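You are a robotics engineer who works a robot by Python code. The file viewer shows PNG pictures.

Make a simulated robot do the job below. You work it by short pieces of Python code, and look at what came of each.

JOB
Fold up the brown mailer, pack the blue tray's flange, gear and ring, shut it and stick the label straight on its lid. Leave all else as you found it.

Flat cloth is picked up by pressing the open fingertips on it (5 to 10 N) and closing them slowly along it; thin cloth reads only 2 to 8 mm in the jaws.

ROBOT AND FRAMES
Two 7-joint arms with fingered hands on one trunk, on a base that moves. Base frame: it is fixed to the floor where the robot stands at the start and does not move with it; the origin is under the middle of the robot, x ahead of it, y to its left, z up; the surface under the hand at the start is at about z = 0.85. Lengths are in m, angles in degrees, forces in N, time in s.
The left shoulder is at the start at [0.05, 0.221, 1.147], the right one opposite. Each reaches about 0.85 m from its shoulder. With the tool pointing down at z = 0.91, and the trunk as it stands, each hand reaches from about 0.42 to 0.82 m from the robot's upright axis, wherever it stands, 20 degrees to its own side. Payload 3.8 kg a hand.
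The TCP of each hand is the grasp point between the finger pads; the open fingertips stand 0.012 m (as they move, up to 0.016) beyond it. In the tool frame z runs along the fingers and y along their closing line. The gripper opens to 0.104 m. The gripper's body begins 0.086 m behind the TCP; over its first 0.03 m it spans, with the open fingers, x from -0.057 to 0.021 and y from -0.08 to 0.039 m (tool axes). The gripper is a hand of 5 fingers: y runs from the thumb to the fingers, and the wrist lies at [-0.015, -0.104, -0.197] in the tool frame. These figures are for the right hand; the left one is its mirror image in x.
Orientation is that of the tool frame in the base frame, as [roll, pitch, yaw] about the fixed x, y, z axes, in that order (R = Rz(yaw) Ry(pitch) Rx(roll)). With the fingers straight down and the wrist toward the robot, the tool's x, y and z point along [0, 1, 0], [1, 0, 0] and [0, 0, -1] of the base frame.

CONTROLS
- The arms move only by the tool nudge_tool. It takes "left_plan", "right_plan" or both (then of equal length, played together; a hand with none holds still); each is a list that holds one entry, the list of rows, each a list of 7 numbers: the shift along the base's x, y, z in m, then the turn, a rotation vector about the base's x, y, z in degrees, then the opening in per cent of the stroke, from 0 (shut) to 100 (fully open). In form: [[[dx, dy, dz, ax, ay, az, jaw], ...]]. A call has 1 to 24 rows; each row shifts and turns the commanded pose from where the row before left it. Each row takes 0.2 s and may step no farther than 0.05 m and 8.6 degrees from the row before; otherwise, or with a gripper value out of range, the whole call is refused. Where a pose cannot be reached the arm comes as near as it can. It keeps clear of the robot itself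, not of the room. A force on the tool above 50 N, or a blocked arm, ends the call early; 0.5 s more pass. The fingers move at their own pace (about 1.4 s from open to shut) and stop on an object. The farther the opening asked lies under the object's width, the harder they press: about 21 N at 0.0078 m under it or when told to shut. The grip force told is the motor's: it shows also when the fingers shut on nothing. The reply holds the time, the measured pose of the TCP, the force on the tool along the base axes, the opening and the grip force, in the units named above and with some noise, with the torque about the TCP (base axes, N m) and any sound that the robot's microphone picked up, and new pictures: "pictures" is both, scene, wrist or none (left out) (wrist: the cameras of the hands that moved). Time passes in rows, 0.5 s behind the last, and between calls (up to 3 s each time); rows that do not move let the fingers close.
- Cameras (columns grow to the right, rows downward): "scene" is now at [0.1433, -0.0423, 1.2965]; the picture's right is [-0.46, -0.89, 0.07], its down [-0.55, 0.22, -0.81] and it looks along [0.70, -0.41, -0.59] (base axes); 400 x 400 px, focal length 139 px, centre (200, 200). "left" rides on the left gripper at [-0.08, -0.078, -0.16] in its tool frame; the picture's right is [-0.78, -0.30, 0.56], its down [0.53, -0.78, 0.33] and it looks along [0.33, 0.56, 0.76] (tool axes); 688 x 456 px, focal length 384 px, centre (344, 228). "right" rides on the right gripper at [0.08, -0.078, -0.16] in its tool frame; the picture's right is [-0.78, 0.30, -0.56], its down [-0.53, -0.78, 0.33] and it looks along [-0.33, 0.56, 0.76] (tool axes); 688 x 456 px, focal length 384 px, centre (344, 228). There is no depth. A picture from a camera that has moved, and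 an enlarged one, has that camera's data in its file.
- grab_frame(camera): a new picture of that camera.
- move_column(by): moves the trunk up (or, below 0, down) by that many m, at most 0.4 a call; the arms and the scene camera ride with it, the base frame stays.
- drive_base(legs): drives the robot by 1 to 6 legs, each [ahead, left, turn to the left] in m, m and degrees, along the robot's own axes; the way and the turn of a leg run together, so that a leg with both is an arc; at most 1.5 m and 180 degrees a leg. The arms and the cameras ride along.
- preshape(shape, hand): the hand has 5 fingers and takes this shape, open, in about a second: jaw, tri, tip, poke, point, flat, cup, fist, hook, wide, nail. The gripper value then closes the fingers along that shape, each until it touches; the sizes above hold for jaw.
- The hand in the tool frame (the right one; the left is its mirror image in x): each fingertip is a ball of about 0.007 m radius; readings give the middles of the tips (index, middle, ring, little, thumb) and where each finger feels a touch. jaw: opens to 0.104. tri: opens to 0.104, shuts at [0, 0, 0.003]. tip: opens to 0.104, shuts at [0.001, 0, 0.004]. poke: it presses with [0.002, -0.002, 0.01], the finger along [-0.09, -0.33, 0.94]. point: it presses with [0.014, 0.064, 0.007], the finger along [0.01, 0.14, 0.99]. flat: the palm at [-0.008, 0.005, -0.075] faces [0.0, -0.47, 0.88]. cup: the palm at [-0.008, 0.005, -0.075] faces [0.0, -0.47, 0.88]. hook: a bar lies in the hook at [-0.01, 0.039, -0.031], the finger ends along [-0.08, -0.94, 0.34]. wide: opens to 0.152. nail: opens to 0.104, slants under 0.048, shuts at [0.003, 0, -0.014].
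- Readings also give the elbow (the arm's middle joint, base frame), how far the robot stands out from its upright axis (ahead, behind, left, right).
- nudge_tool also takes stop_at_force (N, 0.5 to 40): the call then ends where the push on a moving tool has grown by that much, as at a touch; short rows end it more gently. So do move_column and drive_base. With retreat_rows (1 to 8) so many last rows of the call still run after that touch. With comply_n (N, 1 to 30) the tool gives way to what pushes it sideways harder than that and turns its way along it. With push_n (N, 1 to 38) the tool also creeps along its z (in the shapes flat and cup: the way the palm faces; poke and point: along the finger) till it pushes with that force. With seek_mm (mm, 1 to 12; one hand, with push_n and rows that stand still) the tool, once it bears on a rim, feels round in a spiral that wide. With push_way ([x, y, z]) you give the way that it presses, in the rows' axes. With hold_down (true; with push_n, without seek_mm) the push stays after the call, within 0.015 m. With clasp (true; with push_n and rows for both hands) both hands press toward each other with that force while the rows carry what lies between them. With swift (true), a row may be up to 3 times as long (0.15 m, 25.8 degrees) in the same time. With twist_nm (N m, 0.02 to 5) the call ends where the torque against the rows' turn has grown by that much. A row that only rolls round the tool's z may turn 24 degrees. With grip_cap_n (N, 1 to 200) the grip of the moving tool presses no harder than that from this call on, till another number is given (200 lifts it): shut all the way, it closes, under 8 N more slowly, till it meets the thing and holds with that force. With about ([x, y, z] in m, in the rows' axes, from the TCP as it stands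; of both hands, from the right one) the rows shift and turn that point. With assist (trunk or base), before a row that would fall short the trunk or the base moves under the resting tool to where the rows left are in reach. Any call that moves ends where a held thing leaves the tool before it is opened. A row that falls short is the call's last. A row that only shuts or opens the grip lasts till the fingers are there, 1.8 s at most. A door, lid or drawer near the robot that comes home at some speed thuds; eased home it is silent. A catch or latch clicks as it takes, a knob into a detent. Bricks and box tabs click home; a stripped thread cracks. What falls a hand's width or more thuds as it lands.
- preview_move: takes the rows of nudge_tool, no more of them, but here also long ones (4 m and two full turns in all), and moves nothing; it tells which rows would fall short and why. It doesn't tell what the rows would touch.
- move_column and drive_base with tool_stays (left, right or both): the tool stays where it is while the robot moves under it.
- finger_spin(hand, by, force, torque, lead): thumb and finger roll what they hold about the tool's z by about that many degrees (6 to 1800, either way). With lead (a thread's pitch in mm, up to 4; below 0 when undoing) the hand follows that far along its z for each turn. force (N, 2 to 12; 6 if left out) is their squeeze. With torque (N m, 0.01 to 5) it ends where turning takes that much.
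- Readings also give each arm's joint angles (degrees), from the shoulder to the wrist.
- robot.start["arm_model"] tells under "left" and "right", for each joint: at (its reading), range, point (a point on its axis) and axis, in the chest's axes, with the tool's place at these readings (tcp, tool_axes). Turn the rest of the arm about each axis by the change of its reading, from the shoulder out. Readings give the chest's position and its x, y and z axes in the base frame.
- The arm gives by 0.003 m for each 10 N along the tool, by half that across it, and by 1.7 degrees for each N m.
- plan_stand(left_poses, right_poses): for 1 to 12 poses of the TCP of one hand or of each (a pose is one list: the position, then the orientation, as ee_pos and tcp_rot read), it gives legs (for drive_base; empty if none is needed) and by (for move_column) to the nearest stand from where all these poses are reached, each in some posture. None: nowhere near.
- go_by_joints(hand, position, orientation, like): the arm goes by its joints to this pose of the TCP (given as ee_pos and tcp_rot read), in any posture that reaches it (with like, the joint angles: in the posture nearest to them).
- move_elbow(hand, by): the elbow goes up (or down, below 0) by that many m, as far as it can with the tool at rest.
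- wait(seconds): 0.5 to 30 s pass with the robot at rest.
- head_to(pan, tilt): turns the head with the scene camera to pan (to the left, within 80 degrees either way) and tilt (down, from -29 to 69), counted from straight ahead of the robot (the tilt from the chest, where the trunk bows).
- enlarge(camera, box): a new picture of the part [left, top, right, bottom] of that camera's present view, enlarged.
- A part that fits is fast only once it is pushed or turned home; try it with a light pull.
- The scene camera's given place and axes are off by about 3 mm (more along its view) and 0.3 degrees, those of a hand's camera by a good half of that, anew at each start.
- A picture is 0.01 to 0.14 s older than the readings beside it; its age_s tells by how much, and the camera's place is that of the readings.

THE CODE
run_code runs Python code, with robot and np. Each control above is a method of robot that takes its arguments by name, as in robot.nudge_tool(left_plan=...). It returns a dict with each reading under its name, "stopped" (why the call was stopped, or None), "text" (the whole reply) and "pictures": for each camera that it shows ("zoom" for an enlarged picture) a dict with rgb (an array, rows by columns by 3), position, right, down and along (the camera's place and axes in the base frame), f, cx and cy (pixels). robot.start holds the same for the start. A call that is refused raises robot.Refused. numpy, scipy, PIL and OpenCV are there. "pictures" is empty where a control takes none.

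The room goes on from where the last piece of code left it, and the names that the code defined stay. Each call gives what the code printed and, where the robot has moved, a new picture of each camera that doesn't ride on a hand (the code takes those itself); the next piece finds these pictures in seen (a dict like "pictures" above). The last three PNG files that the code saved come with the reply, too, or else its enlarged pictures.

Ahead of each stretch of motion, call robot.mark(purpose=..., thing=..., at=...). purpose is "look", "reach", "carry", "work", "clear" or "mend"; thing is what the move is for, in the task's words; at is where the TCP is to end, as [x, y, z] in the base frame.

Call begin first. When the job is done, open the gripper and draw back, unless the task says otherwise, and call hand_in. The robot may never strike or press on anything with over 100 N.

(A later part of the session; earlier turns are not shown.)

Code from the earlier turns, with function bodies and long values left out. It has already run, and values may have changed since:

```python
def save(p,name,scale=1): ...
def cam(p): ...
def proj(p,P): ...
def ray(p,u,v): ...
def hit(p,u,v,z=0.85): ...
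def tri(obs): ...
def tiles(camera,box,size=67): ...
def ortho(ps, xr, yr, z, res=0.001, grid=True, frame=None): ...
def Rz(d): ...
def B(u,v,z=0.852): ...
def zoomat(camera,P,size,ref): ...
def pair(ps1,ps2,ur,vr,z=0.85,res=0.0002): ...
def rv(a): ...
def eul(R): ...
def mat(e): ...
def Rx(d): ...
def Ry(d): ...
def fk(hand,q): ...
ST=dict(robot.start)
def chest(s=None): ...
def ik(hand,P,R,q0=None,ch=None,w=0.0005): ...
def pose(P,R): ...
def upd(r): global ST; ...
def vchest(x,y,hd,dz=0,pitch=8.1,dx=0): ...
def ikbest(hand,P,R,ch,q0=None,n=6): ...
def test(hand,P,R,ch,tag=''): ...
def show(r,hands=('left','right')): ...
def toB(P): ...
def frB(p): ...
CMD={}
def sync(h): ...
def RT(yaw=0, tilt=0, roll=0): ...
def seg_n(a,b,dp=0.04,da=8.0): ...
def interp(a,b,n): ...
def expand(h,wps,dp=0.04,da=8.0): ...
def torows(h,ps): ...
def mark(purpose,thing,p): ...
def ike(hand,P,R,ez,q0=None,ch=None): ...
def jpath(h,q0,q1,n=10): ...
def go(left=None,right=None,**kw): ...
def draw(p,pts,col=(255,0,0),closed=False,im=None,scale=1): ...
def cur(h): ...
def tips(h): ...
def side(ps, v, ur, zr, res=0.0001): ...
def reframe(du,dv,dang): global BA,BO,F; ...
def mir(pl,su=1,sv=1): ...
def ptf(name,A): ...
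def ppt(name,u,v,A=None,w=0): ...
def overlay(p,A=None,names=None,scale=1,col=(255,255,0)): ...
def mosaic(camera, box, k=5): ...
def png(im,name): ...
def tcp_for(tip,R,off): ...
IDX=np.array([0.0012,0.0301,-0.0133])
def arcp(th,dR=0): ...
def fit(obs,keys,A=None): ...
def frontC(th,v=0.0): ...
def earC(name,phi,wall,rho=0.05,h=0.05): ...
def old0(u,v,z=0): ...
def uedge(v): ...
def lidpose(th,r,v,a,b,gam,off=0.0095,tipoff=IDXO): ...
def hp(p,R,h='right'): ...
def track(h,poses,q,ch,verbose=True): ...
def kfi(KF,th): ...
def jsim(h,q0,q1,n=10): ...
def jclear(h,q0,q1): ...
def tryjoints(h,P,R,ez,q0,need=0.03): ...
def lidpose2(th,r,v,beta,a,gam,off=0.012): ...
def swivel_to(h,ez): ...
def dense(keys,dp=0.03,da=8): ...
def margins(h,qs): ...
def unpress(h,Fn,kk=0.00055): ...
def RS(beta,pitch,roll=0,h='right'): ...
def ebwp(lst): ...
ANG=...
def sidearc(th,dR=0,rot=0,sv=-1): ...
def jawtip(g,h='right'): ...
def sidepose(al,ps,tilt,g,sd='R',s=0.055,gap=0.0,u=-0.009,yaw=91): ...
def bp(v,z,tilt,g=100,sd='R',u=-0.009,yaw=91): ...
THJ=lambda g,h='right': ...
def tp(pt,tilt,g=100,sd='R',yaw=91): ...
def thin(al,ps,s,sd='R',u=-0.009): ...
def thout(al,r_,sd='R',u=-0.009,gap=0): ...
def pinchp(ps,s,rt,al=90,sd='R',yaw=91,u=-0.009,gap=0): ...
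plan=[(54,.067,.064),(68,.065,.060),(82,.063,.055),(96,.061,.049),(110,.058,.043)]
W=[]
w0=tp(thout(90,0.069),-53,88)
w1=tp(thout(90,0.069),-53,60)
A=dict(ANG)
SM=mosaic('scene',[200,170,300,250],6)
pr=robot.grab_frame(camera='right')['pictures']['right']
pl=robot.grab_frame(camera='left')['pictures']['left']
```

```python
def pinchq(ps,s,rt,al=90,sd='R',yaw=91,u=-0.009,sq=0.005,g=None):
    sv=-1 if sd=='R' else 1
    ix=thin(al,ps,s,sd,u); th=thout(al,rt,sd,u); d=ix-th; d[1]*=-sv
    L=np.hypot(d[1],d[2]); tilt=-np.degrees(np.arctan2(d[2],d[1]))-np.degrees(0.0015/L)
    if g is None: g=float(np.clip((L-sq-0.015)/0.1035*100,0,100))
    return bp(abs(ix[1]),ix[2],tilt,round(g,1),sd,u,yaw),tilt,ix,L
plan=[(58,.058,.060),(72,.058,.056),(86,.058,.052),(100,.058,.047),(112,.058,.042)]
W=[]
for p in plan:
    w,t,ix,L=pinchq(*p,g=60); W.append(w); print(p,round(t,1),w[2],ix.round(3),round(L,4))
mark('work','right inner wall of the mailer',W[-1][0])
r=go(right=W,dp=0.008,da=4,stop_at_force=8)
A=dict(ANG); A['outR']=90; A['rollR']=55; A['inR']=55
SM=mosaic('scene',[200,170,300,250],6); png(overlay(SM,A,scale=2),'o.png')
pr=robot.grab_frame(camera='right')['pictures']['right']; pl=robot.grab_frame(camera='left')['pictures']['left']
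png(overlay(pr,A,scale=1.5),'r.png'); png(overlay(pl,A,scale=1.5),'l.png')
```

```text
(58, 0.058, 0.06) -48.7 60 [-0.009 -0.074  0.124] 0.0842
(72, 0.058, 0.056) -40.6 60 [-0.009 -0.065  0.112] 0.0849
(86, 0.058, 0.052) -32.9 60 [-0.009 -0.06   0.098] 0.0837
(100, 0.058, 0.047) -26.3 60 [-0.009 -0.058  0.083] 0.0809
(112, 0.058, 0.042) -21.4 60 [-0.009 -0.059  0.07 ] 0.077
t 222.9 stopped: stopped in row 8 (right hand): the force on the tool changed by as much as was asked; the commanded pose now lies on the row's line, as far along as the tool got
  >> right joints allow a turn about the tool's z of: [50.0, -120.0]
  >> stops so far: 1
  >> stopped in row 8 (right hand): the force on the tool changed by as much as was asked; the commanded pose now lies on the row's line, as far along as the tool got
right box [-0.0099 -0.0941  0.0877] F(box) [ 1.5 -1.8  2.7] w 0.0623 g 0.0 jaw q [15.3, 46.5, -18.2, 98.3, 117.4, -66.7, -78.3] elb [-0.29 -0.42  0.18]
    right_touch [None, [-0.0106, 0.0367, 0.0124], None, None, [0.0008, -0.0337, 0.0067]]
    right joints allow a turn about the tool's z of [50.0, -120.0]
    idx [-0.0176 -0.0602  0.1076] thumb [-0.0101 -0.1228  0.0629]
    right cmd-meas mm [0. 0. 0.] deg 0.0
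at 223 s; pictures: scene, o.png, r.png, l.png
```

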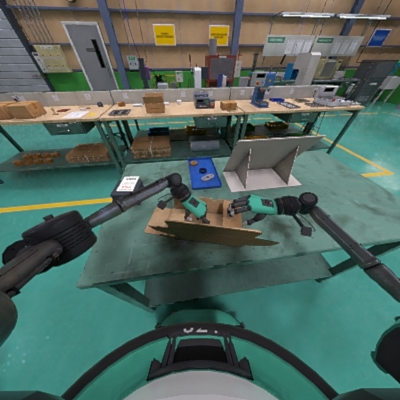

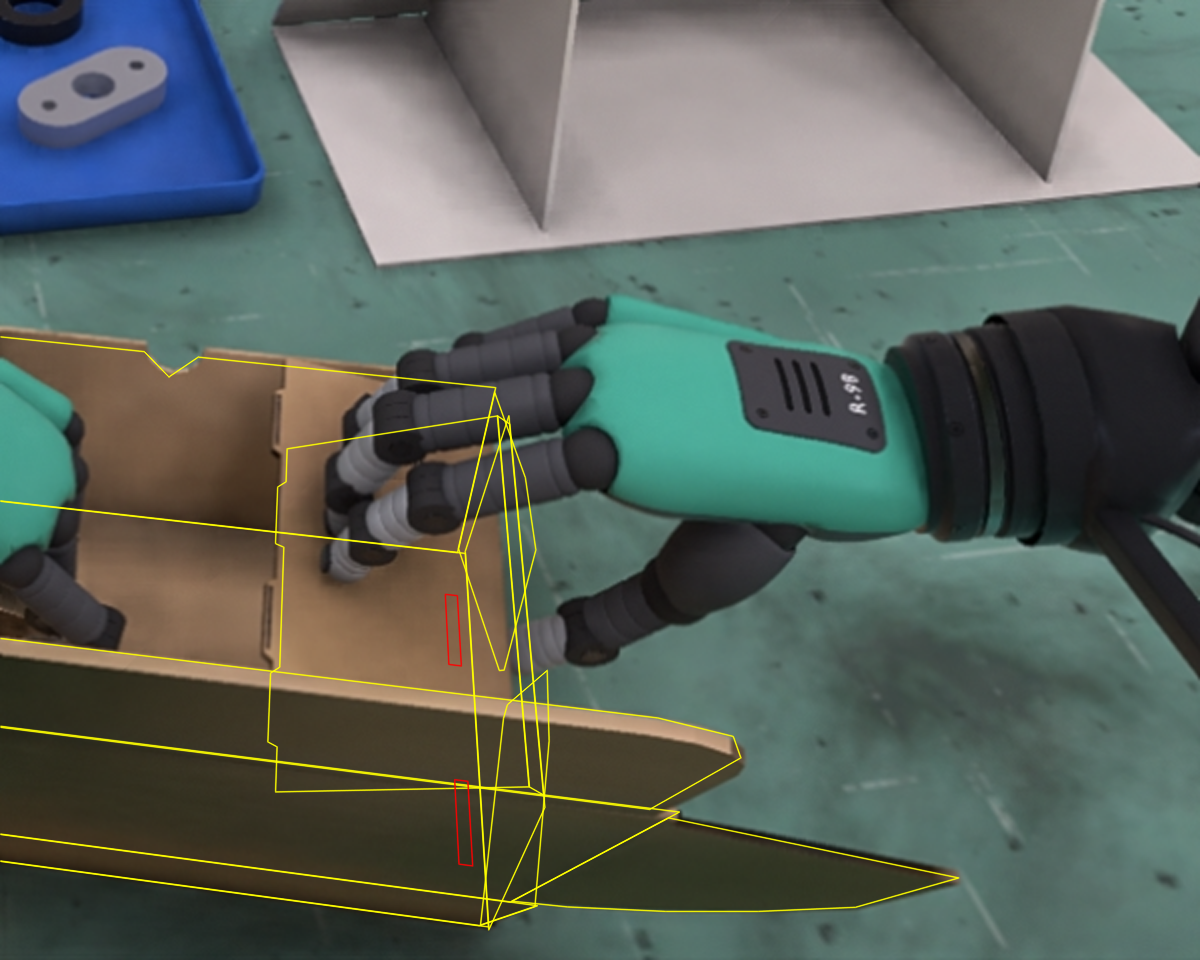

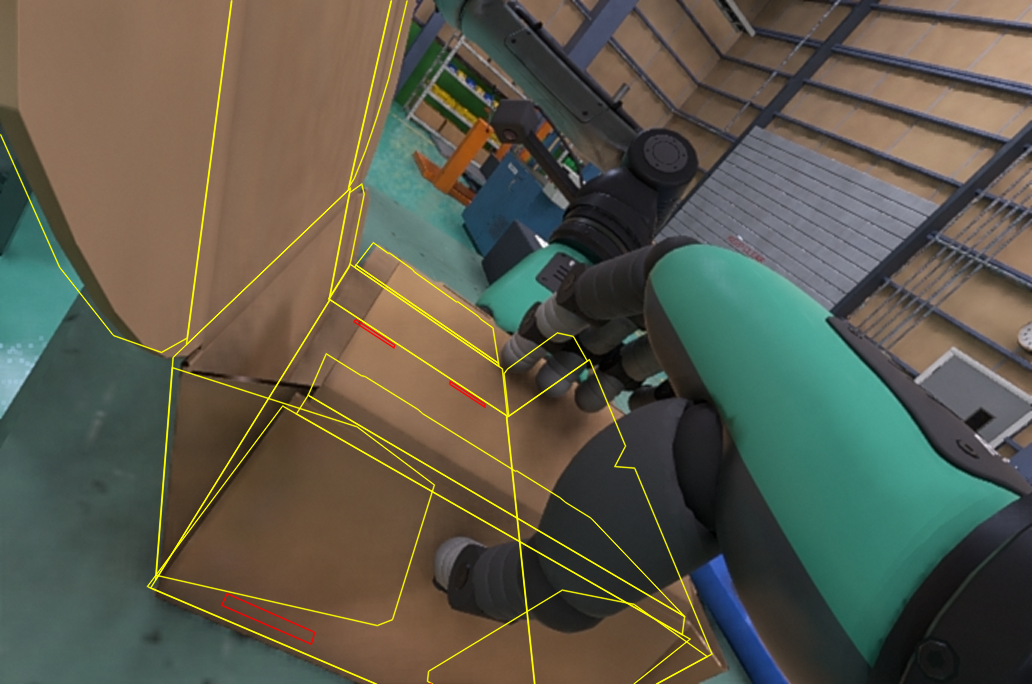

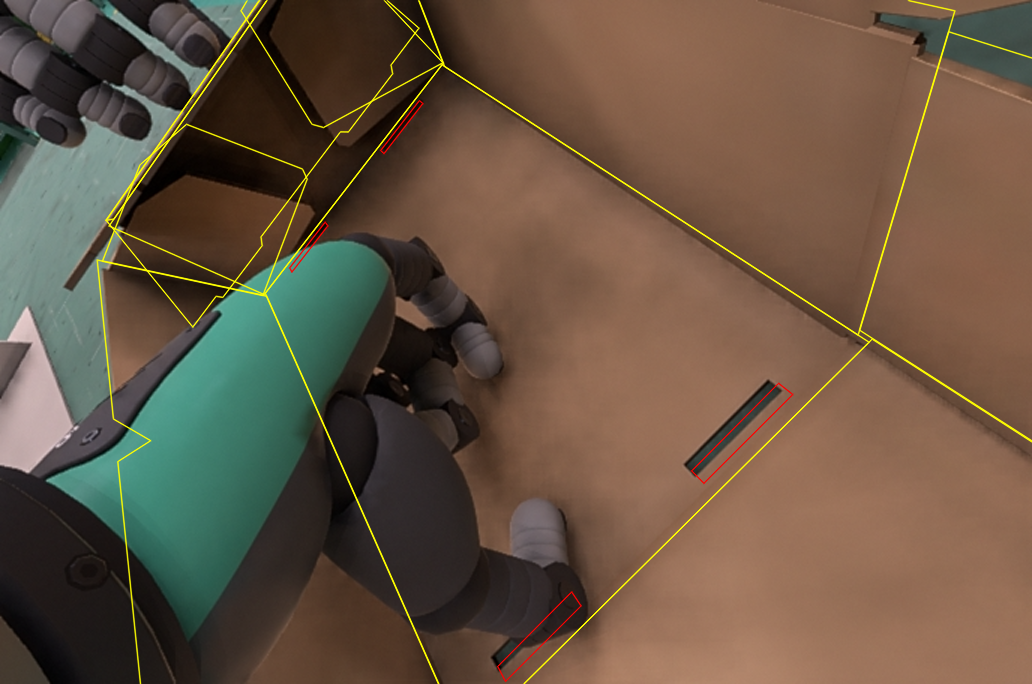

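```python
import linecache
ks=[k for k in linecache.cache if not k.startswith('/usr') and 'site-packages' not in k]
print(len(ks),ks[:5],ks[-5:])
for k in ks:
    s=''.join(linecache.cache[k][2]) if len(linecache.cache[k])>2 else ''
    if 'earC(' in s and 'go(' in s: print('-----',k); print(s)
```

```text
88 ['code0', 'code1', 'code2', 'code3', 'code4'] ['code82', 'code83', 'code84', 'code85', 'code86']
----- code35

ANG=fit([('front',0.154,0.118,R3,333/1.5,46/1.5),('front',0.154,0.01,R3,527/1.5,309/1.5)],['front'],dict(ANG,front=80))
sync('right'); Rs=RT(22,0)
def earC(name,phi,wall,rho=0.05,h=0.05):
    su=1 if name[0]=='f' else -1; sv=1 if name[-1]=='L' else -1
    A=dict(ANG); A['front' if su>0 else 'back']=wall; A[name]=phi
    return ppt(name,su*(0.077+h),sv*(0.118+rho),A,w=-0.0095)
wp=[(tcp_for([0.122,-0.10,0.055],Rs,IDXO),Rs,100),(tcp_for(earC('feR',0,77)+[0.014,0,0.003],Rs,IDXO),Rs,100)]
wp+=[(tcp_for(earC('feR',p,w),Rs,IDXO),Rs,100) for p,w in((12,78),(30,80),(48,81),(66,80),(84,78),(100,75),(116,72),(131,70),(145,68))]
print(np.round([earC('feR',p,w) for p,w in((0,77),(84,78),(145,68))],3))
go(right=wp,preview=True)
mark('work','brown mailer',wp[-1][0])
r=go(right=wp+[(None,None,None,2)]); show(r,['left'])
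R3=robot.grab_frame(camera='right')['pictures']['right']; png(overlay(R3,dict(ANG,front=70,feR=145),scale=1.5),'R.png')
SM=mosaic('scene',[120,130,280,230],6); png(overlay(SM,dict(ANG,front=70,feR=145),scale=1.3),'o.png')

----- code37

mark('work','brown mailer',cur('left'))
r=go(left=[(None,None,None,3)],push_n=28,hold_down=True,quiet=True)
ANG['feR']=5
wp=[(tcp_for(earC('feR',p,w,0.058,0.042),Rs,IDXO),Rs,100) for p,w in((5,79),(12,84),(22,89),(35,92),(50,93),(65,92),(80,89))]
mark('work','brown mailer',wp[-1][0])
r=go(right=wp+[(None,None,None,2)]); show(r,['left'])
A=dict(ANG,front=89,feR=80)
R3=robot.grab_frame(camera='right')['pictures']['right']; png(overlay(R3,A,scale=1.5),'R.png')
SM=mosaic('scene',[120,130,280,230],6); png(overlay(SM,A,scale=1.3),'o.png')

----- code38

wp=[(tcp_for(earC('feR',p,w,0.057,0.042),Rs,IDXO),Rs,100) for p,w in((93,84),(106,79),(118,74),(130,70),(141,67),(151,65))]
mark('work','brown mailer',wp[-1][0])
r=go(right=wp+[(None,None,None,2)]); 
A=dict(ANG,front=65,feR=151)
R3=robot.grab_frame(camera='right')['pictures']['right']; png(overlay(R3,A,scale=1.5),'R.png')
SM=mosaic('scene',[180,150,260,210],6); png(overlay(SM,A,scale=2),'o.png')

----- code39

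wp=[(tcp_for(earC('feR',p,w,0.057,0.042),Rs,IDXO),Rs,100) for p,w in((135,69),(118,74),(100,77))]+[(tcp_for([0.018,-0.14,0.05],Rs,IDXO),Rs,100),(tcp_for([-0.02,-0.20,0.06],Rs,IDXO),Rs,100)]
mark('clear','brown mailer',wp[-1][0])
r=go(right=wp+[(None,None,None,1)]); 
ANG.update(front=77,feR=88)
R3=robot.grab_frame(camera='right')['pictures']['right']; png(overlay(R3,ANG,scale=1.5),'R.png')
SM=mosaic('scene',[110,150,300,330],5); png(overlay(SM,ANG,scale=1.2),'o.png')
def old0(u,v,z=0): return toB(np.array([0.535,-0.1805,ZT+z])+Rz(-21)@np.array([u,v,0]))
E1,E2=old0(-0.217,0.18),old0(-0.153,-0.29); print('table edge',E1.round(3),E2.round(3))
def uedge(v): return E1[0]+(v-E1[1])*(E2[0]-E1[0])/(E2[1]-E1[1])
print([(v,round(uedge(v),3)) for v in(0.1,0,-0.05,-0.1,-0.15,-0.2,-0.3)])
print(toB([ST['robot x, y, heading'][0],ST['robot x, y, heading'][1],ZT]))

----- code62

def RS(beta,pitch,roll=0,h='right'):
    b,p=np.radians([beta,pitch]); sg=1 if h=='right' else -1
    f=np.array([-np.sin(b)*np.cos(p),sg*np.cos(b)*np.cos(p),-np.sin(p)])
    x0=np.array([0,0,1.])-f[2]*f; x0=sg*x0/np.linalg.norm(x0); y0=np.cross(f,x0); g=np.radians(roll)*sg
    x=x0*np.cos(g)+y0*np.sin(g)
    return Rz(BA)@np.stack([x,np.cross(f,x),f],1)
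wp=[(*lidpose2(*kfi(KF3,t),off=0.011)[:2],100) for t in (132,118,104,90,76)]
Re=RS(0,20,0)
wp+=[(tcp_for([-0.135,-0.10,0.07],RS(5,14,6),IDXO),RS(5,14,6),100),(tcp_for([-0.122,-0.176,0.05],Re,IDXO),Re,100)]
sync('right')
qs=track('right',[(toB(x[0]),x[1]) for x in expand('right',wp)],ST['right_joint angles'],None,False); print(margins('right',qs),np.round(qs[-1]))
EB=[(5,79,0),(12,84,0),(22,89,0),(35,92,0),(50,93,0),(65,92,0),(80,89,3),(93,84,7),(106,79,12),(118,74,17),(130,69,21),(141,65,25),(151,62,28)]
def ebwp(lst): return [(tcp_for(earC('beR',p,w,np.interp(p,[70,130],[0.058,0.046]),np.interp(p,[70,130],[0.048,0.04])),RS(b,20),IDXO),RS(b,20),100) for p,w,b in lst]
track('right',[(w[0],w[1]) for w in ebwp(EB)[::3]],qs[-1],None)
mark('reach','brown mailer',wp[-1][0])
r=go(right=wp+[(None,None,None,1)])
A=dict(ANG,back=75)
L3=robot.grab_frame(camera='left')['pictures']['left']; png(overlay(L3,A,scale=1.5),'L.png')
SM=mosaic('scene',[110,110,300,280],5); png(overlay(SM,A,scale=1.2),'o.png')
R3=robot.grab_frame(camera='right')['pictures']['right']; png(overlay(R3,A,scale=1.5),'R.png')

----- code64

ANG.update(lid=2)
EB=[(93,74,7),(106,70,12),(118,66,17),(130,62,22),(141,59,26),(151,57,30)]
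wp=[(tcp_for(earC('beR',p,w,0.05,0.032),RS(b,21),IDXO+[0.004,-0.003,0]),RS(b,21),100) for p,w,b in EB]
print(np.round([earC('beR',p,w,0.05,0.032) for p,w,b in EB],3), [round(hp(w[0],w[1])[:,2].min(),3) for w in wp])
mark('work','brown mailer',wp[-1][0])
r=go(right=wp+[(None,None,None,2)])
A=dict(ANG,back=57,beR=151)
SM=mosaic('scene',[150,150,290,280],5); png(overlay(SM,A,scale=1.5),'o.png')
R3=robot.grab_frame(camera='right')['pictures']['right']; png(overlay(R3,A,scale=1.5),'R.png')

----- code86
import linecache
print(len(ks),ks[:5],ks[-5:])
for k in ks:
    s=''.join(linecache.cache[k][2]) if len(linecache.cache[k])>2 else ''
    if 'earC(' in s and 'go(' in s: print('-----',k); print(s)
at 223 s; pictures: none, as the robot has not moved
```

```python
A=dict(ANG); 
z=zoomat('scene',frB(ppt('tuck',-0.375,0.0,A)),110); 
SM=mosaic('scene',[140,190,290,260],6); png(overlay(SM,A,scale=1.5),'o.png')
for w,l,t in((67,2,0),(75,7,1),(82,11,3),(88,15,4),(90,18,5)):
    A=dict(ANG,back=w,lid=l,tuck=t); print(w,l,t,ppt('tuck',-0.375,0.0,A).round(3),ppt('tuck',-0.360,0.0,A,w=-0.0095).round(3),ppt('wingR',-0.22,-0.178,A).round(3),ppt('wingR',-0.273,-0.178,A).round(3))
Rl=RT(-100,0)
def flap(w,l,t,v=0.0,gap=0,d=0.016):
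    A=dict(ANG,back=w,lid=l,tuck=t); return ppt('tuck',-0.375+d,v,A,w=-0.0095-gap)
IDXL=IDX*[-1,1,1]
WL=[([0.005,0.075,0.12],RT(-105,0),44),([-0.06,0.06,0.27],RT(-103,0),44),(tcp_for([-0.15,0.005,0.312],Rl,IDXL),Rl,44),(tcp_for([-0.205,0.0,0.30],Rl,IDXL),Rl,44),(tcp_for(flap(66,2,0,gap=0.012),Rl,IDXL),Rl,44)]
WL2=[(tcp_for(flap(*a),Rl,IDXL),Rl,44) for a in((67,2,0),(75,7,1),(82,11,3),(88,15,4))]
qs=track('left',[(w[0],w[1]) for w in WL+WL2],np.array(ST['left_joint angles'],float),None)
print(ST['left_joint angles'])
unpress('left',22)
go(left=WL+WL2,preview=True)
```

```text
Traceback (most recent call last):
  File "code88", line 2, in <module>
    z=zoomat('scene',frB(ppt('tuck',-0.375,0.0,A)),110);
TypeError: zoomat() missing 1 required positional argument: 'ref'
at 223 s; pictures: none, as the robot has not moved
```

```python
A=dict(ANG); 
SM=mosaic('scene',[140,190,290,260],6); png(overlay(SM,A,scale=1.5),'o.png')
for w,l,t in((67,2,0),(75,7,1),(82,11,3),(88,15,4),(90,18,5)):
    A=dict(ANG,back=w,lid=l,tuck=t); print(w,l,t,ppt('tuck',-0.375,0.0,A).round(3),ppt('tuck',-0.360,0.0,A,w=-0.0095).round(3),ppt('wingR',-0.22,-0.178,A).round(3),ppt('wingR',-0.273,-0.178,A).round(3))
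Rl=RT(-100,0)
def flap(w,l,t,v=0.0,gap=0,d=0.016):
    A=dict(ANG,back=w,lid=l,tuck=t); return ppt('tuck',-0.375+d,v,A,w=-0.0095-gap)
IDXL=IDX*[-1,1,1]
WL=[([0.005,0.075,0.12],RT(-105,0),44),([-0.06,0.06,0.27],RT(-103,0),44),(tcp_for([-0.15,0.005,0.312],Rl,IDXL),Rl,44),(tcp_for([-0.205,0.0,0.30],Rl,IDXL),Rl,44),(tcp_for(flap(66,2,0,gap=0.012),Rl,IDXL),Rl,44)]
WL2=[(tcp_for(flap(*a),Rl,IDXL),Rl,44) for a in((67,2,0),(75,7,1),(82,11,3),(88,15,4))]
qs=track('left',[(w[0],w[1]) for w in WL+WL2],np.array(ST['left_joint angles'],float),None)
print(ST['left_joint angles'])
unpress('left',22)
r=go(left=WL+WL2,preview=True)
```

```text
67 2 0 [-0.186  0.     0.279] [-0.19   0.     0.261] [-0.131 -0.178  0.134] [-0.15  -0.178  0.183]
75 7 1 [-0.127  0.     0.295] [-0.134  0.     0.279] [-0.106 -0.178  0.141] [-0.114 -0.178  0.194]
82 11 3 [-0.073  0.     0.298] [-0.084  0.     0.284] [-0.084 -0.178  0.144] [-0.082 -0.178  0.197]
88 15 4 [-0.025  0.     0.293] [-0.039  0.     0.281] [-0.065 -0.178  0.143] [-0.053 -0.178  0.194]
90 18 5 [-0.003  0.     0.287] [-0.018  0.     0.276] [-0.057 -0.178  0.141] [-0.041 -0.178  0.192]
0 [ 69.  28. -65.  81. 100. -83. -66.] 0.0 0.0 elb [-0.23  0.35  0.28] wr [0.05 0.17 0.32]
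1 [ 80.  33. -59.  99. 109. -89. -44.] 0.0 0.0 elb [-0.23  0.38  0.33] wr [-0.02  0.16  0.47]
2 [ 81.  37. -56. 117. 111. -85. -26.] 0.0 0.0 elb [-0.24  0.4   0.34] wr [-0.11  0.13  0.5 ]
3 [ 79.  41. -55. 129. 110. -81. -19.] 0.0 0.0 elb [-0.25  0.41  0.34] wr [-0.17  0.13  0.48]
4 [ 73.  43. -59. 132. 104. -78. -22.] 0.0 0.0 elb [-0.27  0.42  0.32] wr [-0.17  0.13  0.44]
5 [ 75.  42. -59. 128. 105. -79. -24.] 0.0 0.0 elb [-0.26  0.41  0.32] wr [-0.15  0.13  0.44]
6 [ 78.  36. -59. 116. 107. -83. -30.] 0.0 0.0 elb [-0.24  0.39  0.33] wr [-0.09  0.13  0.46]
7 [ 80.  31. -60. 104. 107. -85. -36.] 0.0 0.0 elb [-0.22  0.37  0.33] wr [-0.04  0.13  0.47]
8 [ 82.  27. -61.  92. 106. -87. -43.] 0.0 0.0 elb [-0.21  0.35  0.34] wr [0.   0.13 0.46]
[61.1, 21.4, -69.8, 67.6, 96.3, -75.7, -80.0]
23 rows; preview: every row is in reach
left fingertips at the last pose, as now bent (base frame): [[0.472, -0.153, 1.131], [0.502, -0.133, 1.164], [0.515, -0.14, 1.172], [0.525, -0.147, 1.179], [0.511, -0.105, 1.132]]
at 223 s; pictures: scene, o.png
```

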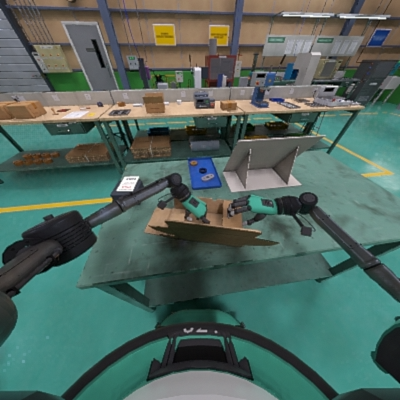

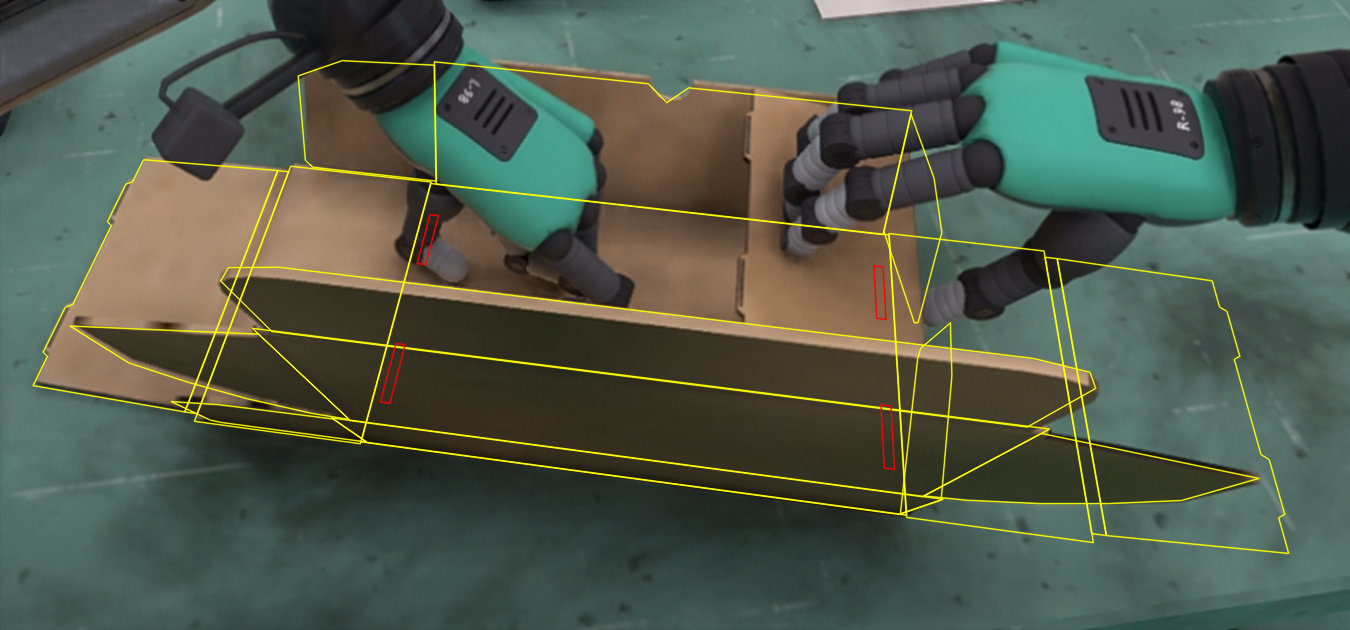

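```python
sync('right'); CMD['right'][2]=60
p=cur('right')+[0,-0.007,-0.001]
mark('work','right side wall of the mailer',p)
r=go(right=[(p,None,60,2)])
unpress('left',22)
mark('reach','lid of the mailer',WL[-1][0])
r=go(left=WL,quiet=True); show(r)
mark('work','back wall of the mailer',WL2[-1][0])
r=go(left=WL2[:3]+[(None,None,None,1)],dp=0.02); show(r,['right'])
A=dict(ANG,back=82,lid=11,tuck=3,outR=90,rollR=38,inR=38)
SM=mosaic('scene',[140,150,300,260],6); png(overlay(SM,A,scale=1.5),'o.png')
pr=robot.grab_frame(camera='right')['pictures']['right']; pl=robot.grab_frame(camera='left')['pictures']['left']
png(overlay(pr,A,scale=1.5),'r.png'); png(overlay(pl,A,scale=1.5),'l.png')
```

```text
t 223.8 stopped: None
  >> right joints allow a turn about the tool's z of: [50.0, -120.0]
  >> stops so far: 1
right box [-0.0103 -0.1005  0.0854] F(box) [ 0.7 -0.9  2.1] w 0.0586 g 3.5 jaw q [14.6, 46.7, -17.5, 97.7, 118.0, -67.3, -79.3] elb [-0.3  -0.42  0.19]
    right_touch [[0.0062, 0.0343, 0.0099], [-0.0103, 0.0372, 0.0119], None, None, [0.0003, -0.0305, 0.0079]]
    right joints allow a turn about the tool's z of [50.0, -120.0]
    idx [-0.0174 -0.0695  0.1031] thumb [-0.0108 -0.1269  0.0617]
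    right cmd-meas mm [ 0.4 -0.6  1.3] deg 0.5
t 227.4 stopped: None
  >> left joints allow a turn about the tool's z of: [170.0, -30.0]
  >> stops so far: 1
left box [-0.2033  0.0317  0.2432] F(box) [-2.1  1.6  7.5] w 0.0449 g 0.0 nail q [72.4, 42.9, -57.7, 133.1, 103.5, -78.8, -20.5] elb [-0.26  0.42  0.31]
    left_touch [None, [0.0181, 0.0077, -0.0331], [0.0235, 0.0226, -0.033], None, [0.01, -0.0499, -0.0315]]
    left joints allow a turn about the tool's z of [170.0, -30.0]
    idx [-0.2094  0.0022  0.2574] thumb [-0.1999  0.0627  0.2572]
right box [-0.0101 -0.1007  0.0855] F(box) [ 0.9 -1.8  3.3] w 0.0536 g 0.2 jaw q [14.6, 46.8, -17.5, 97.7, 118.0, -67.3, -79.3] elb [-0.29 -0.42  0.18]
    right_touch [None, [-0.0113, 0.0335, 0.0122], None, None, [0.0003, -0.0298, 0.0069]]
    idx [-0.0164 -0.0705  0.1032] thumb [-0.0093 -0.1276  0.0622]
t 229.5 stopped: None
  >> left joints allow a turn about the tool's z of: [130.0, -230.0]
  >> stops so far: 1
left box [-0.0778  0.0303  0.2699] F(box) [-0.6 -0.9 -0.2] w 0.0464 g 0.1 nail q [79.4, 30.8, -58.9, 104.0, 105.7, -86.5, -35.3] elb [-0.22  0.37  0.33]
    left joints allow a turn about the tool's z of [130.0, -230.0]
    idx [-0.084   0.0009  0.2841] thumb [-0.0719  0.0601  0.2853]
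    left cmd-meas mm [ 0.5 -0.9  0. ] deg 0.5
t 229.5 stopped: None
  >> left joints allow a turn about the tool's z of: [130.0, -230.0]
  >> stops so far: 1
right box [-0.0096 -0.1001  0.0843] F(box) [ 0.1 -0.8  1.5] w 0.0529 g 0.7 jaw q [14.6, 46.9, -17.5, 97.9, 118.0, -67.2, -79.0] elb [-0.29 -0.43  0.18]
    right_touch [None, [-0.0148, 0.0324, 0.0125], None, None, [-0.0013, -0.0288, 0.0074]]
    idx [-0.0159 -0.0698  0.102 ] thumb [-0.0089 -0.1271  0.061 ]
at 229 s; pictures: scene, o.png, r.png, l.png
```

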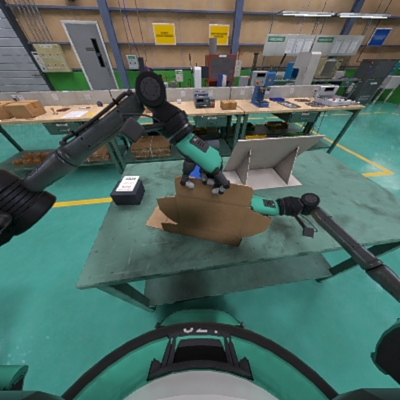

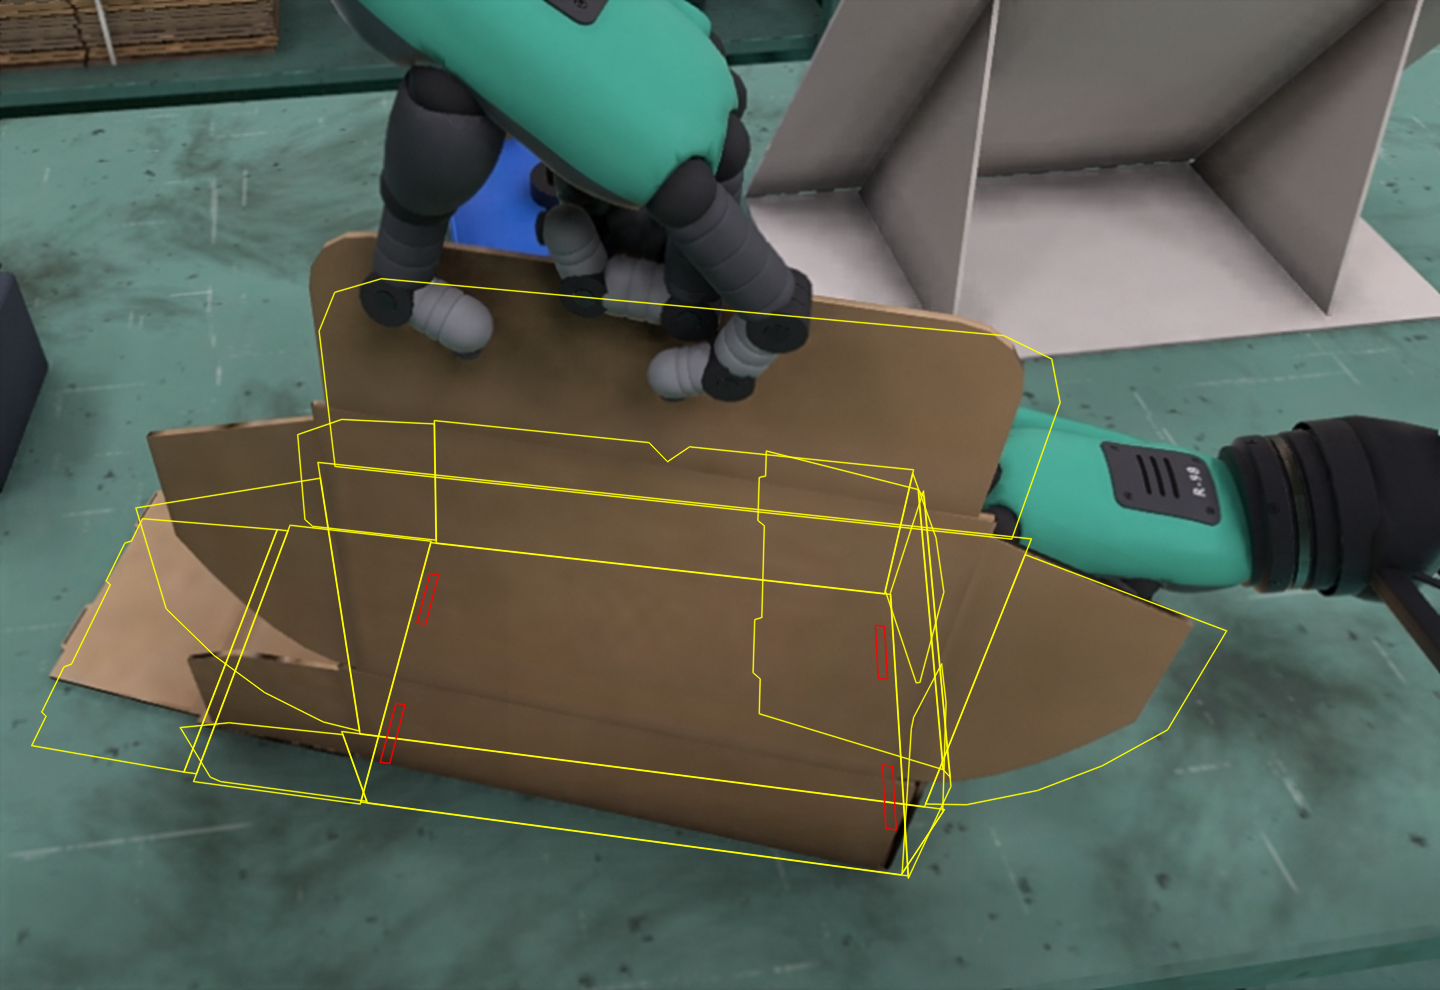

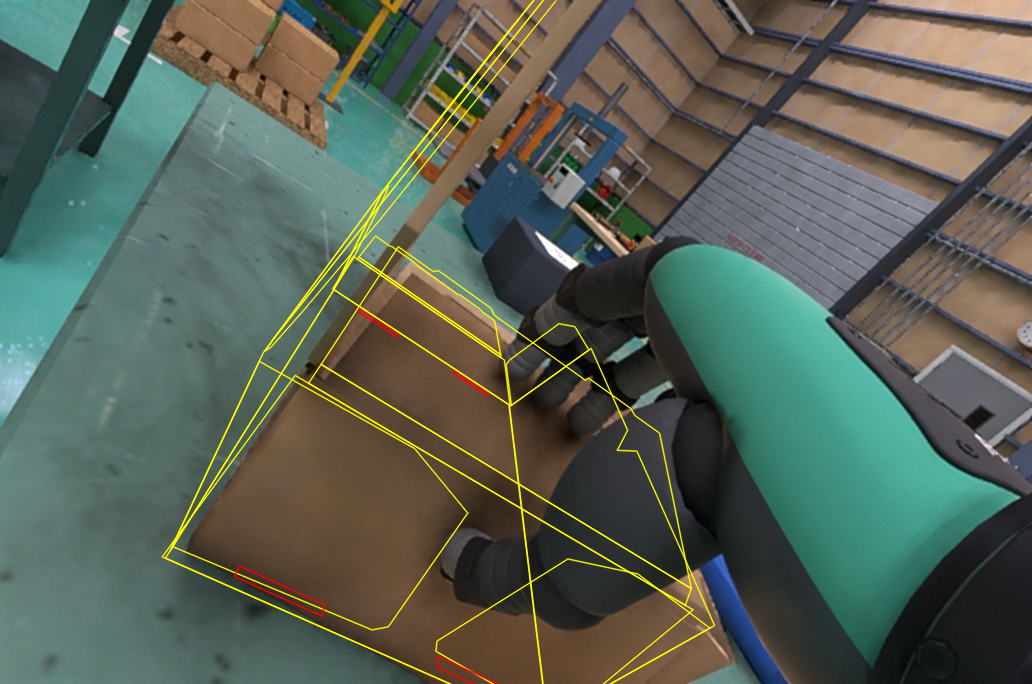

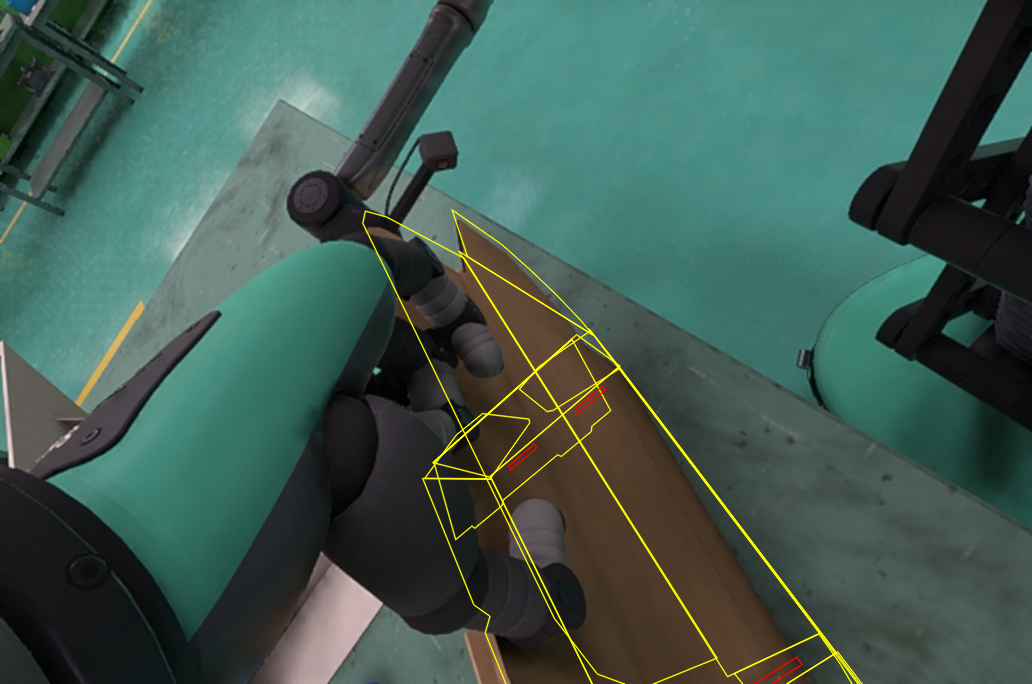

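```python
k=1.5
obs=[('inL',-0.071,0.28,SM,52/k,675/k),('base',-0.077,-0.121,SM,887/k,866/k),('wingL',-0.273,0.178,SM,148/k,434/k),('wingR',-0.273,-0.178,SM,1190/k,622/k),('wingR',-0.22,-0.178,SM,1135/k,722/k),
('lid',-0.304,-0.1105,SM,994/k,515/k),('lid',-0.304,0.1105,SM,313/k,402/k),('beL',-0.137,0.19,SM,189/k,657/k),('back',-0.155,-0.118,SM,922/k,783/k),
('outR',-0.078,-0.121,pr,190/k,545/k),('outR',0.078,-0.199,pr,733/k,660/k),('back',-0.155,-0.118,pr,308/k,368/k)]
A=fit(obs,['du','dv','yaw','back','lid','outR'],dict(A))
png(overlay(SM,A,scale=1.5),'o.png'); png(overlay(pr,A,scale=1.5),'r.png')
z=mosaic('right',[90,200,330,400],4); png(overlay(z,A,scale=1.2),'z.png')
```

```text
{'du': 0.0167, 'dv': 0.0009, 'yaw': -4.7317, 'back': 85.1199, 'lid': 6.043, 'outR': 80.9576} rms 2.59
at 229 s; pictures: o.png, r.png, z.png
```

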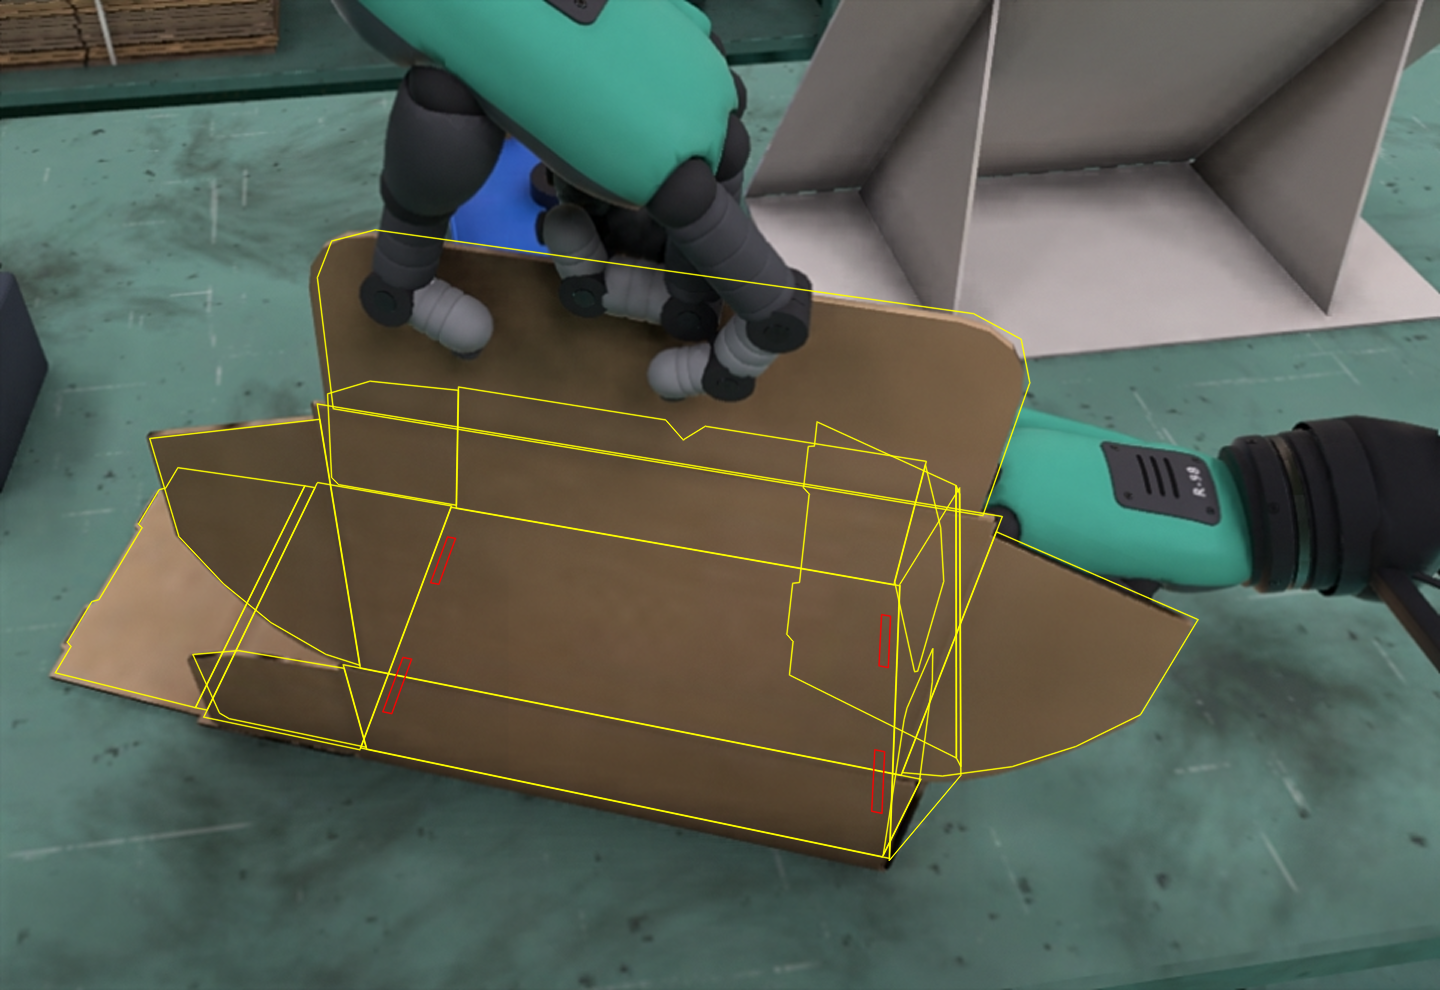

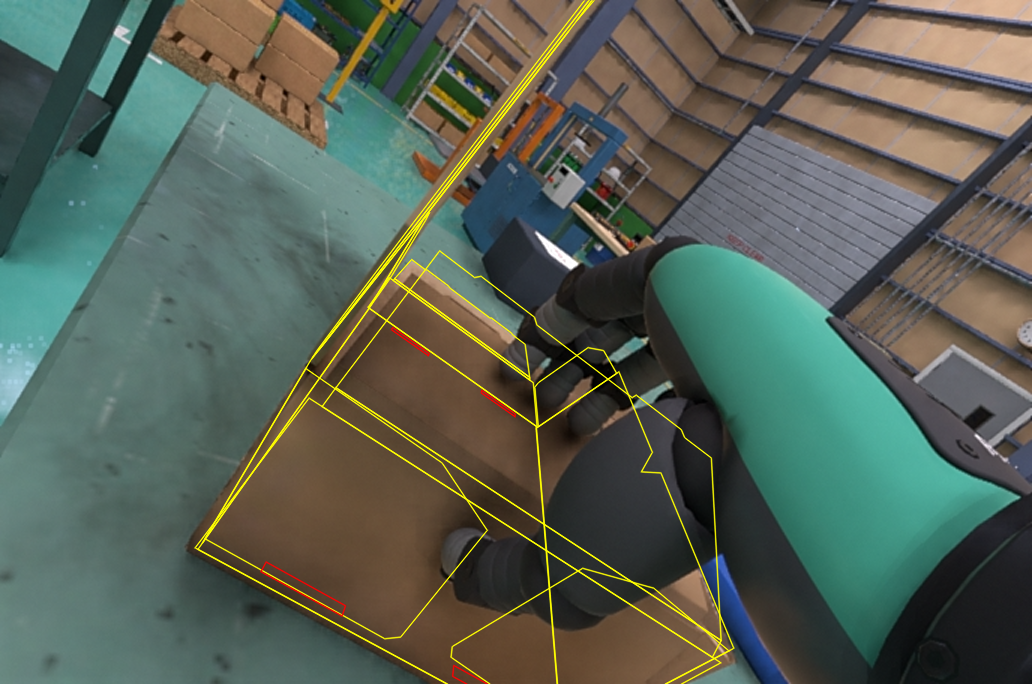

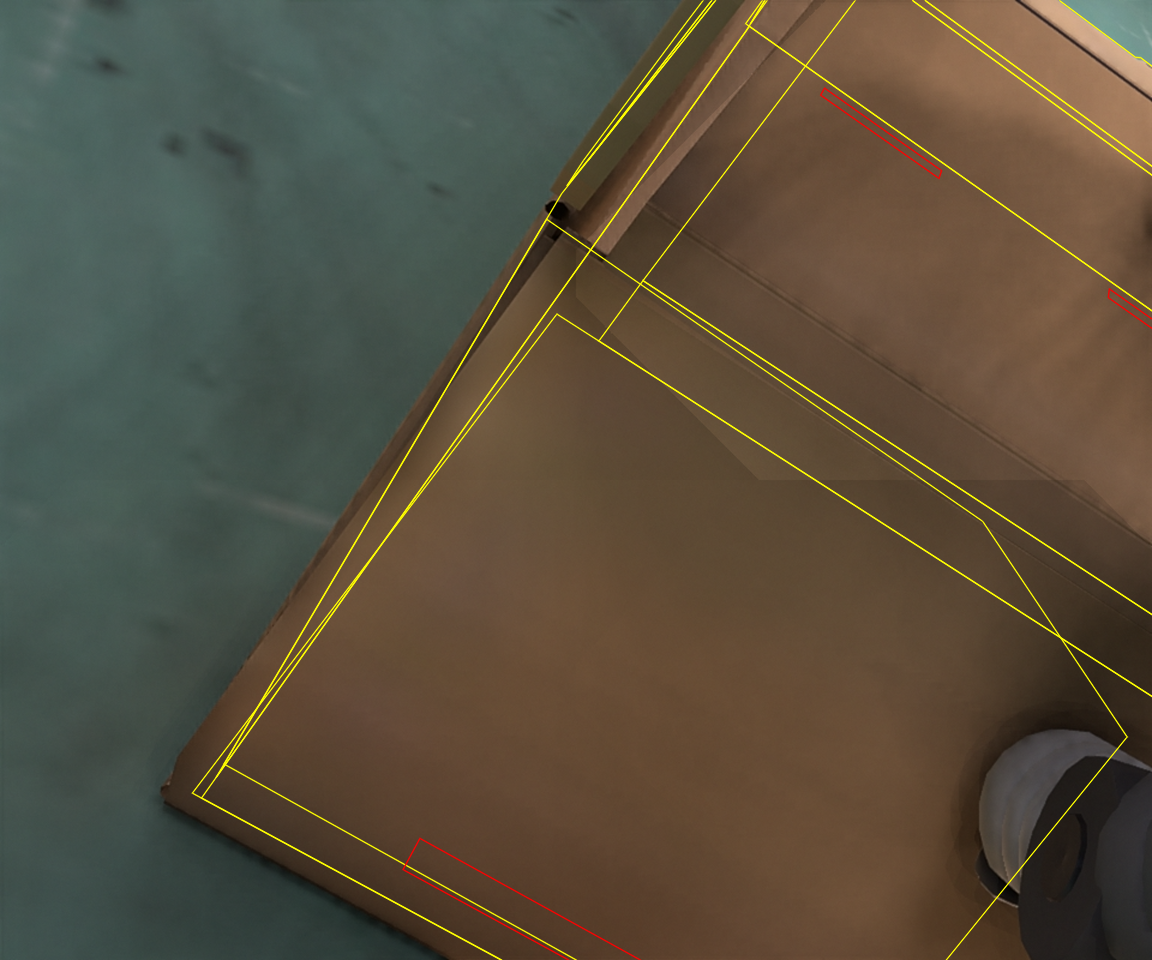

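```python
obs=obs[:10]+[('back',-0.155,-0.118,pr,308/k,368/k),('outR',-0.078,-0.199,pr,90+575/4.8,200+232/4.8),('inR',-0.074,-0.205,pr,90+650/4.8,200+205/4.8),('inR',-0.071,-0.28,pr,408/k,260/k)]
A['inR']=38
A=fit(obs,['du','dv','yaw','back','lid','outR','rollR','inR'],dict(A))
png(overlay(pr,A,scale=1.5),'r.png')
z=mosaic('right',[400,330,560,456],4); png(overlay(z,A,scale=1.5),'z.png')
print(tips('right'))
```

```text
{'du': 0.0133, 'dv': 0.0016, 'yaw': -4.5608, 'back': 87.4619, 'lid': 3.7082, 'outR': 88.8588, 'rollR': 58.6225, 'inR': 20.9634} rms 2.06
[[-0.01594366 -0.06983151  0.10198354]
 [ 0.00038    -0.07050025  0.1007222 ]
 [ 0.01731252 -0.07693854  0.10094126]
 [ 0.03406398 -0.08226959  0.11236573]
 [-0.00887199 -0.12707612  0.0610412 ]]
at 229 s; pictures: r.png, z.png
```

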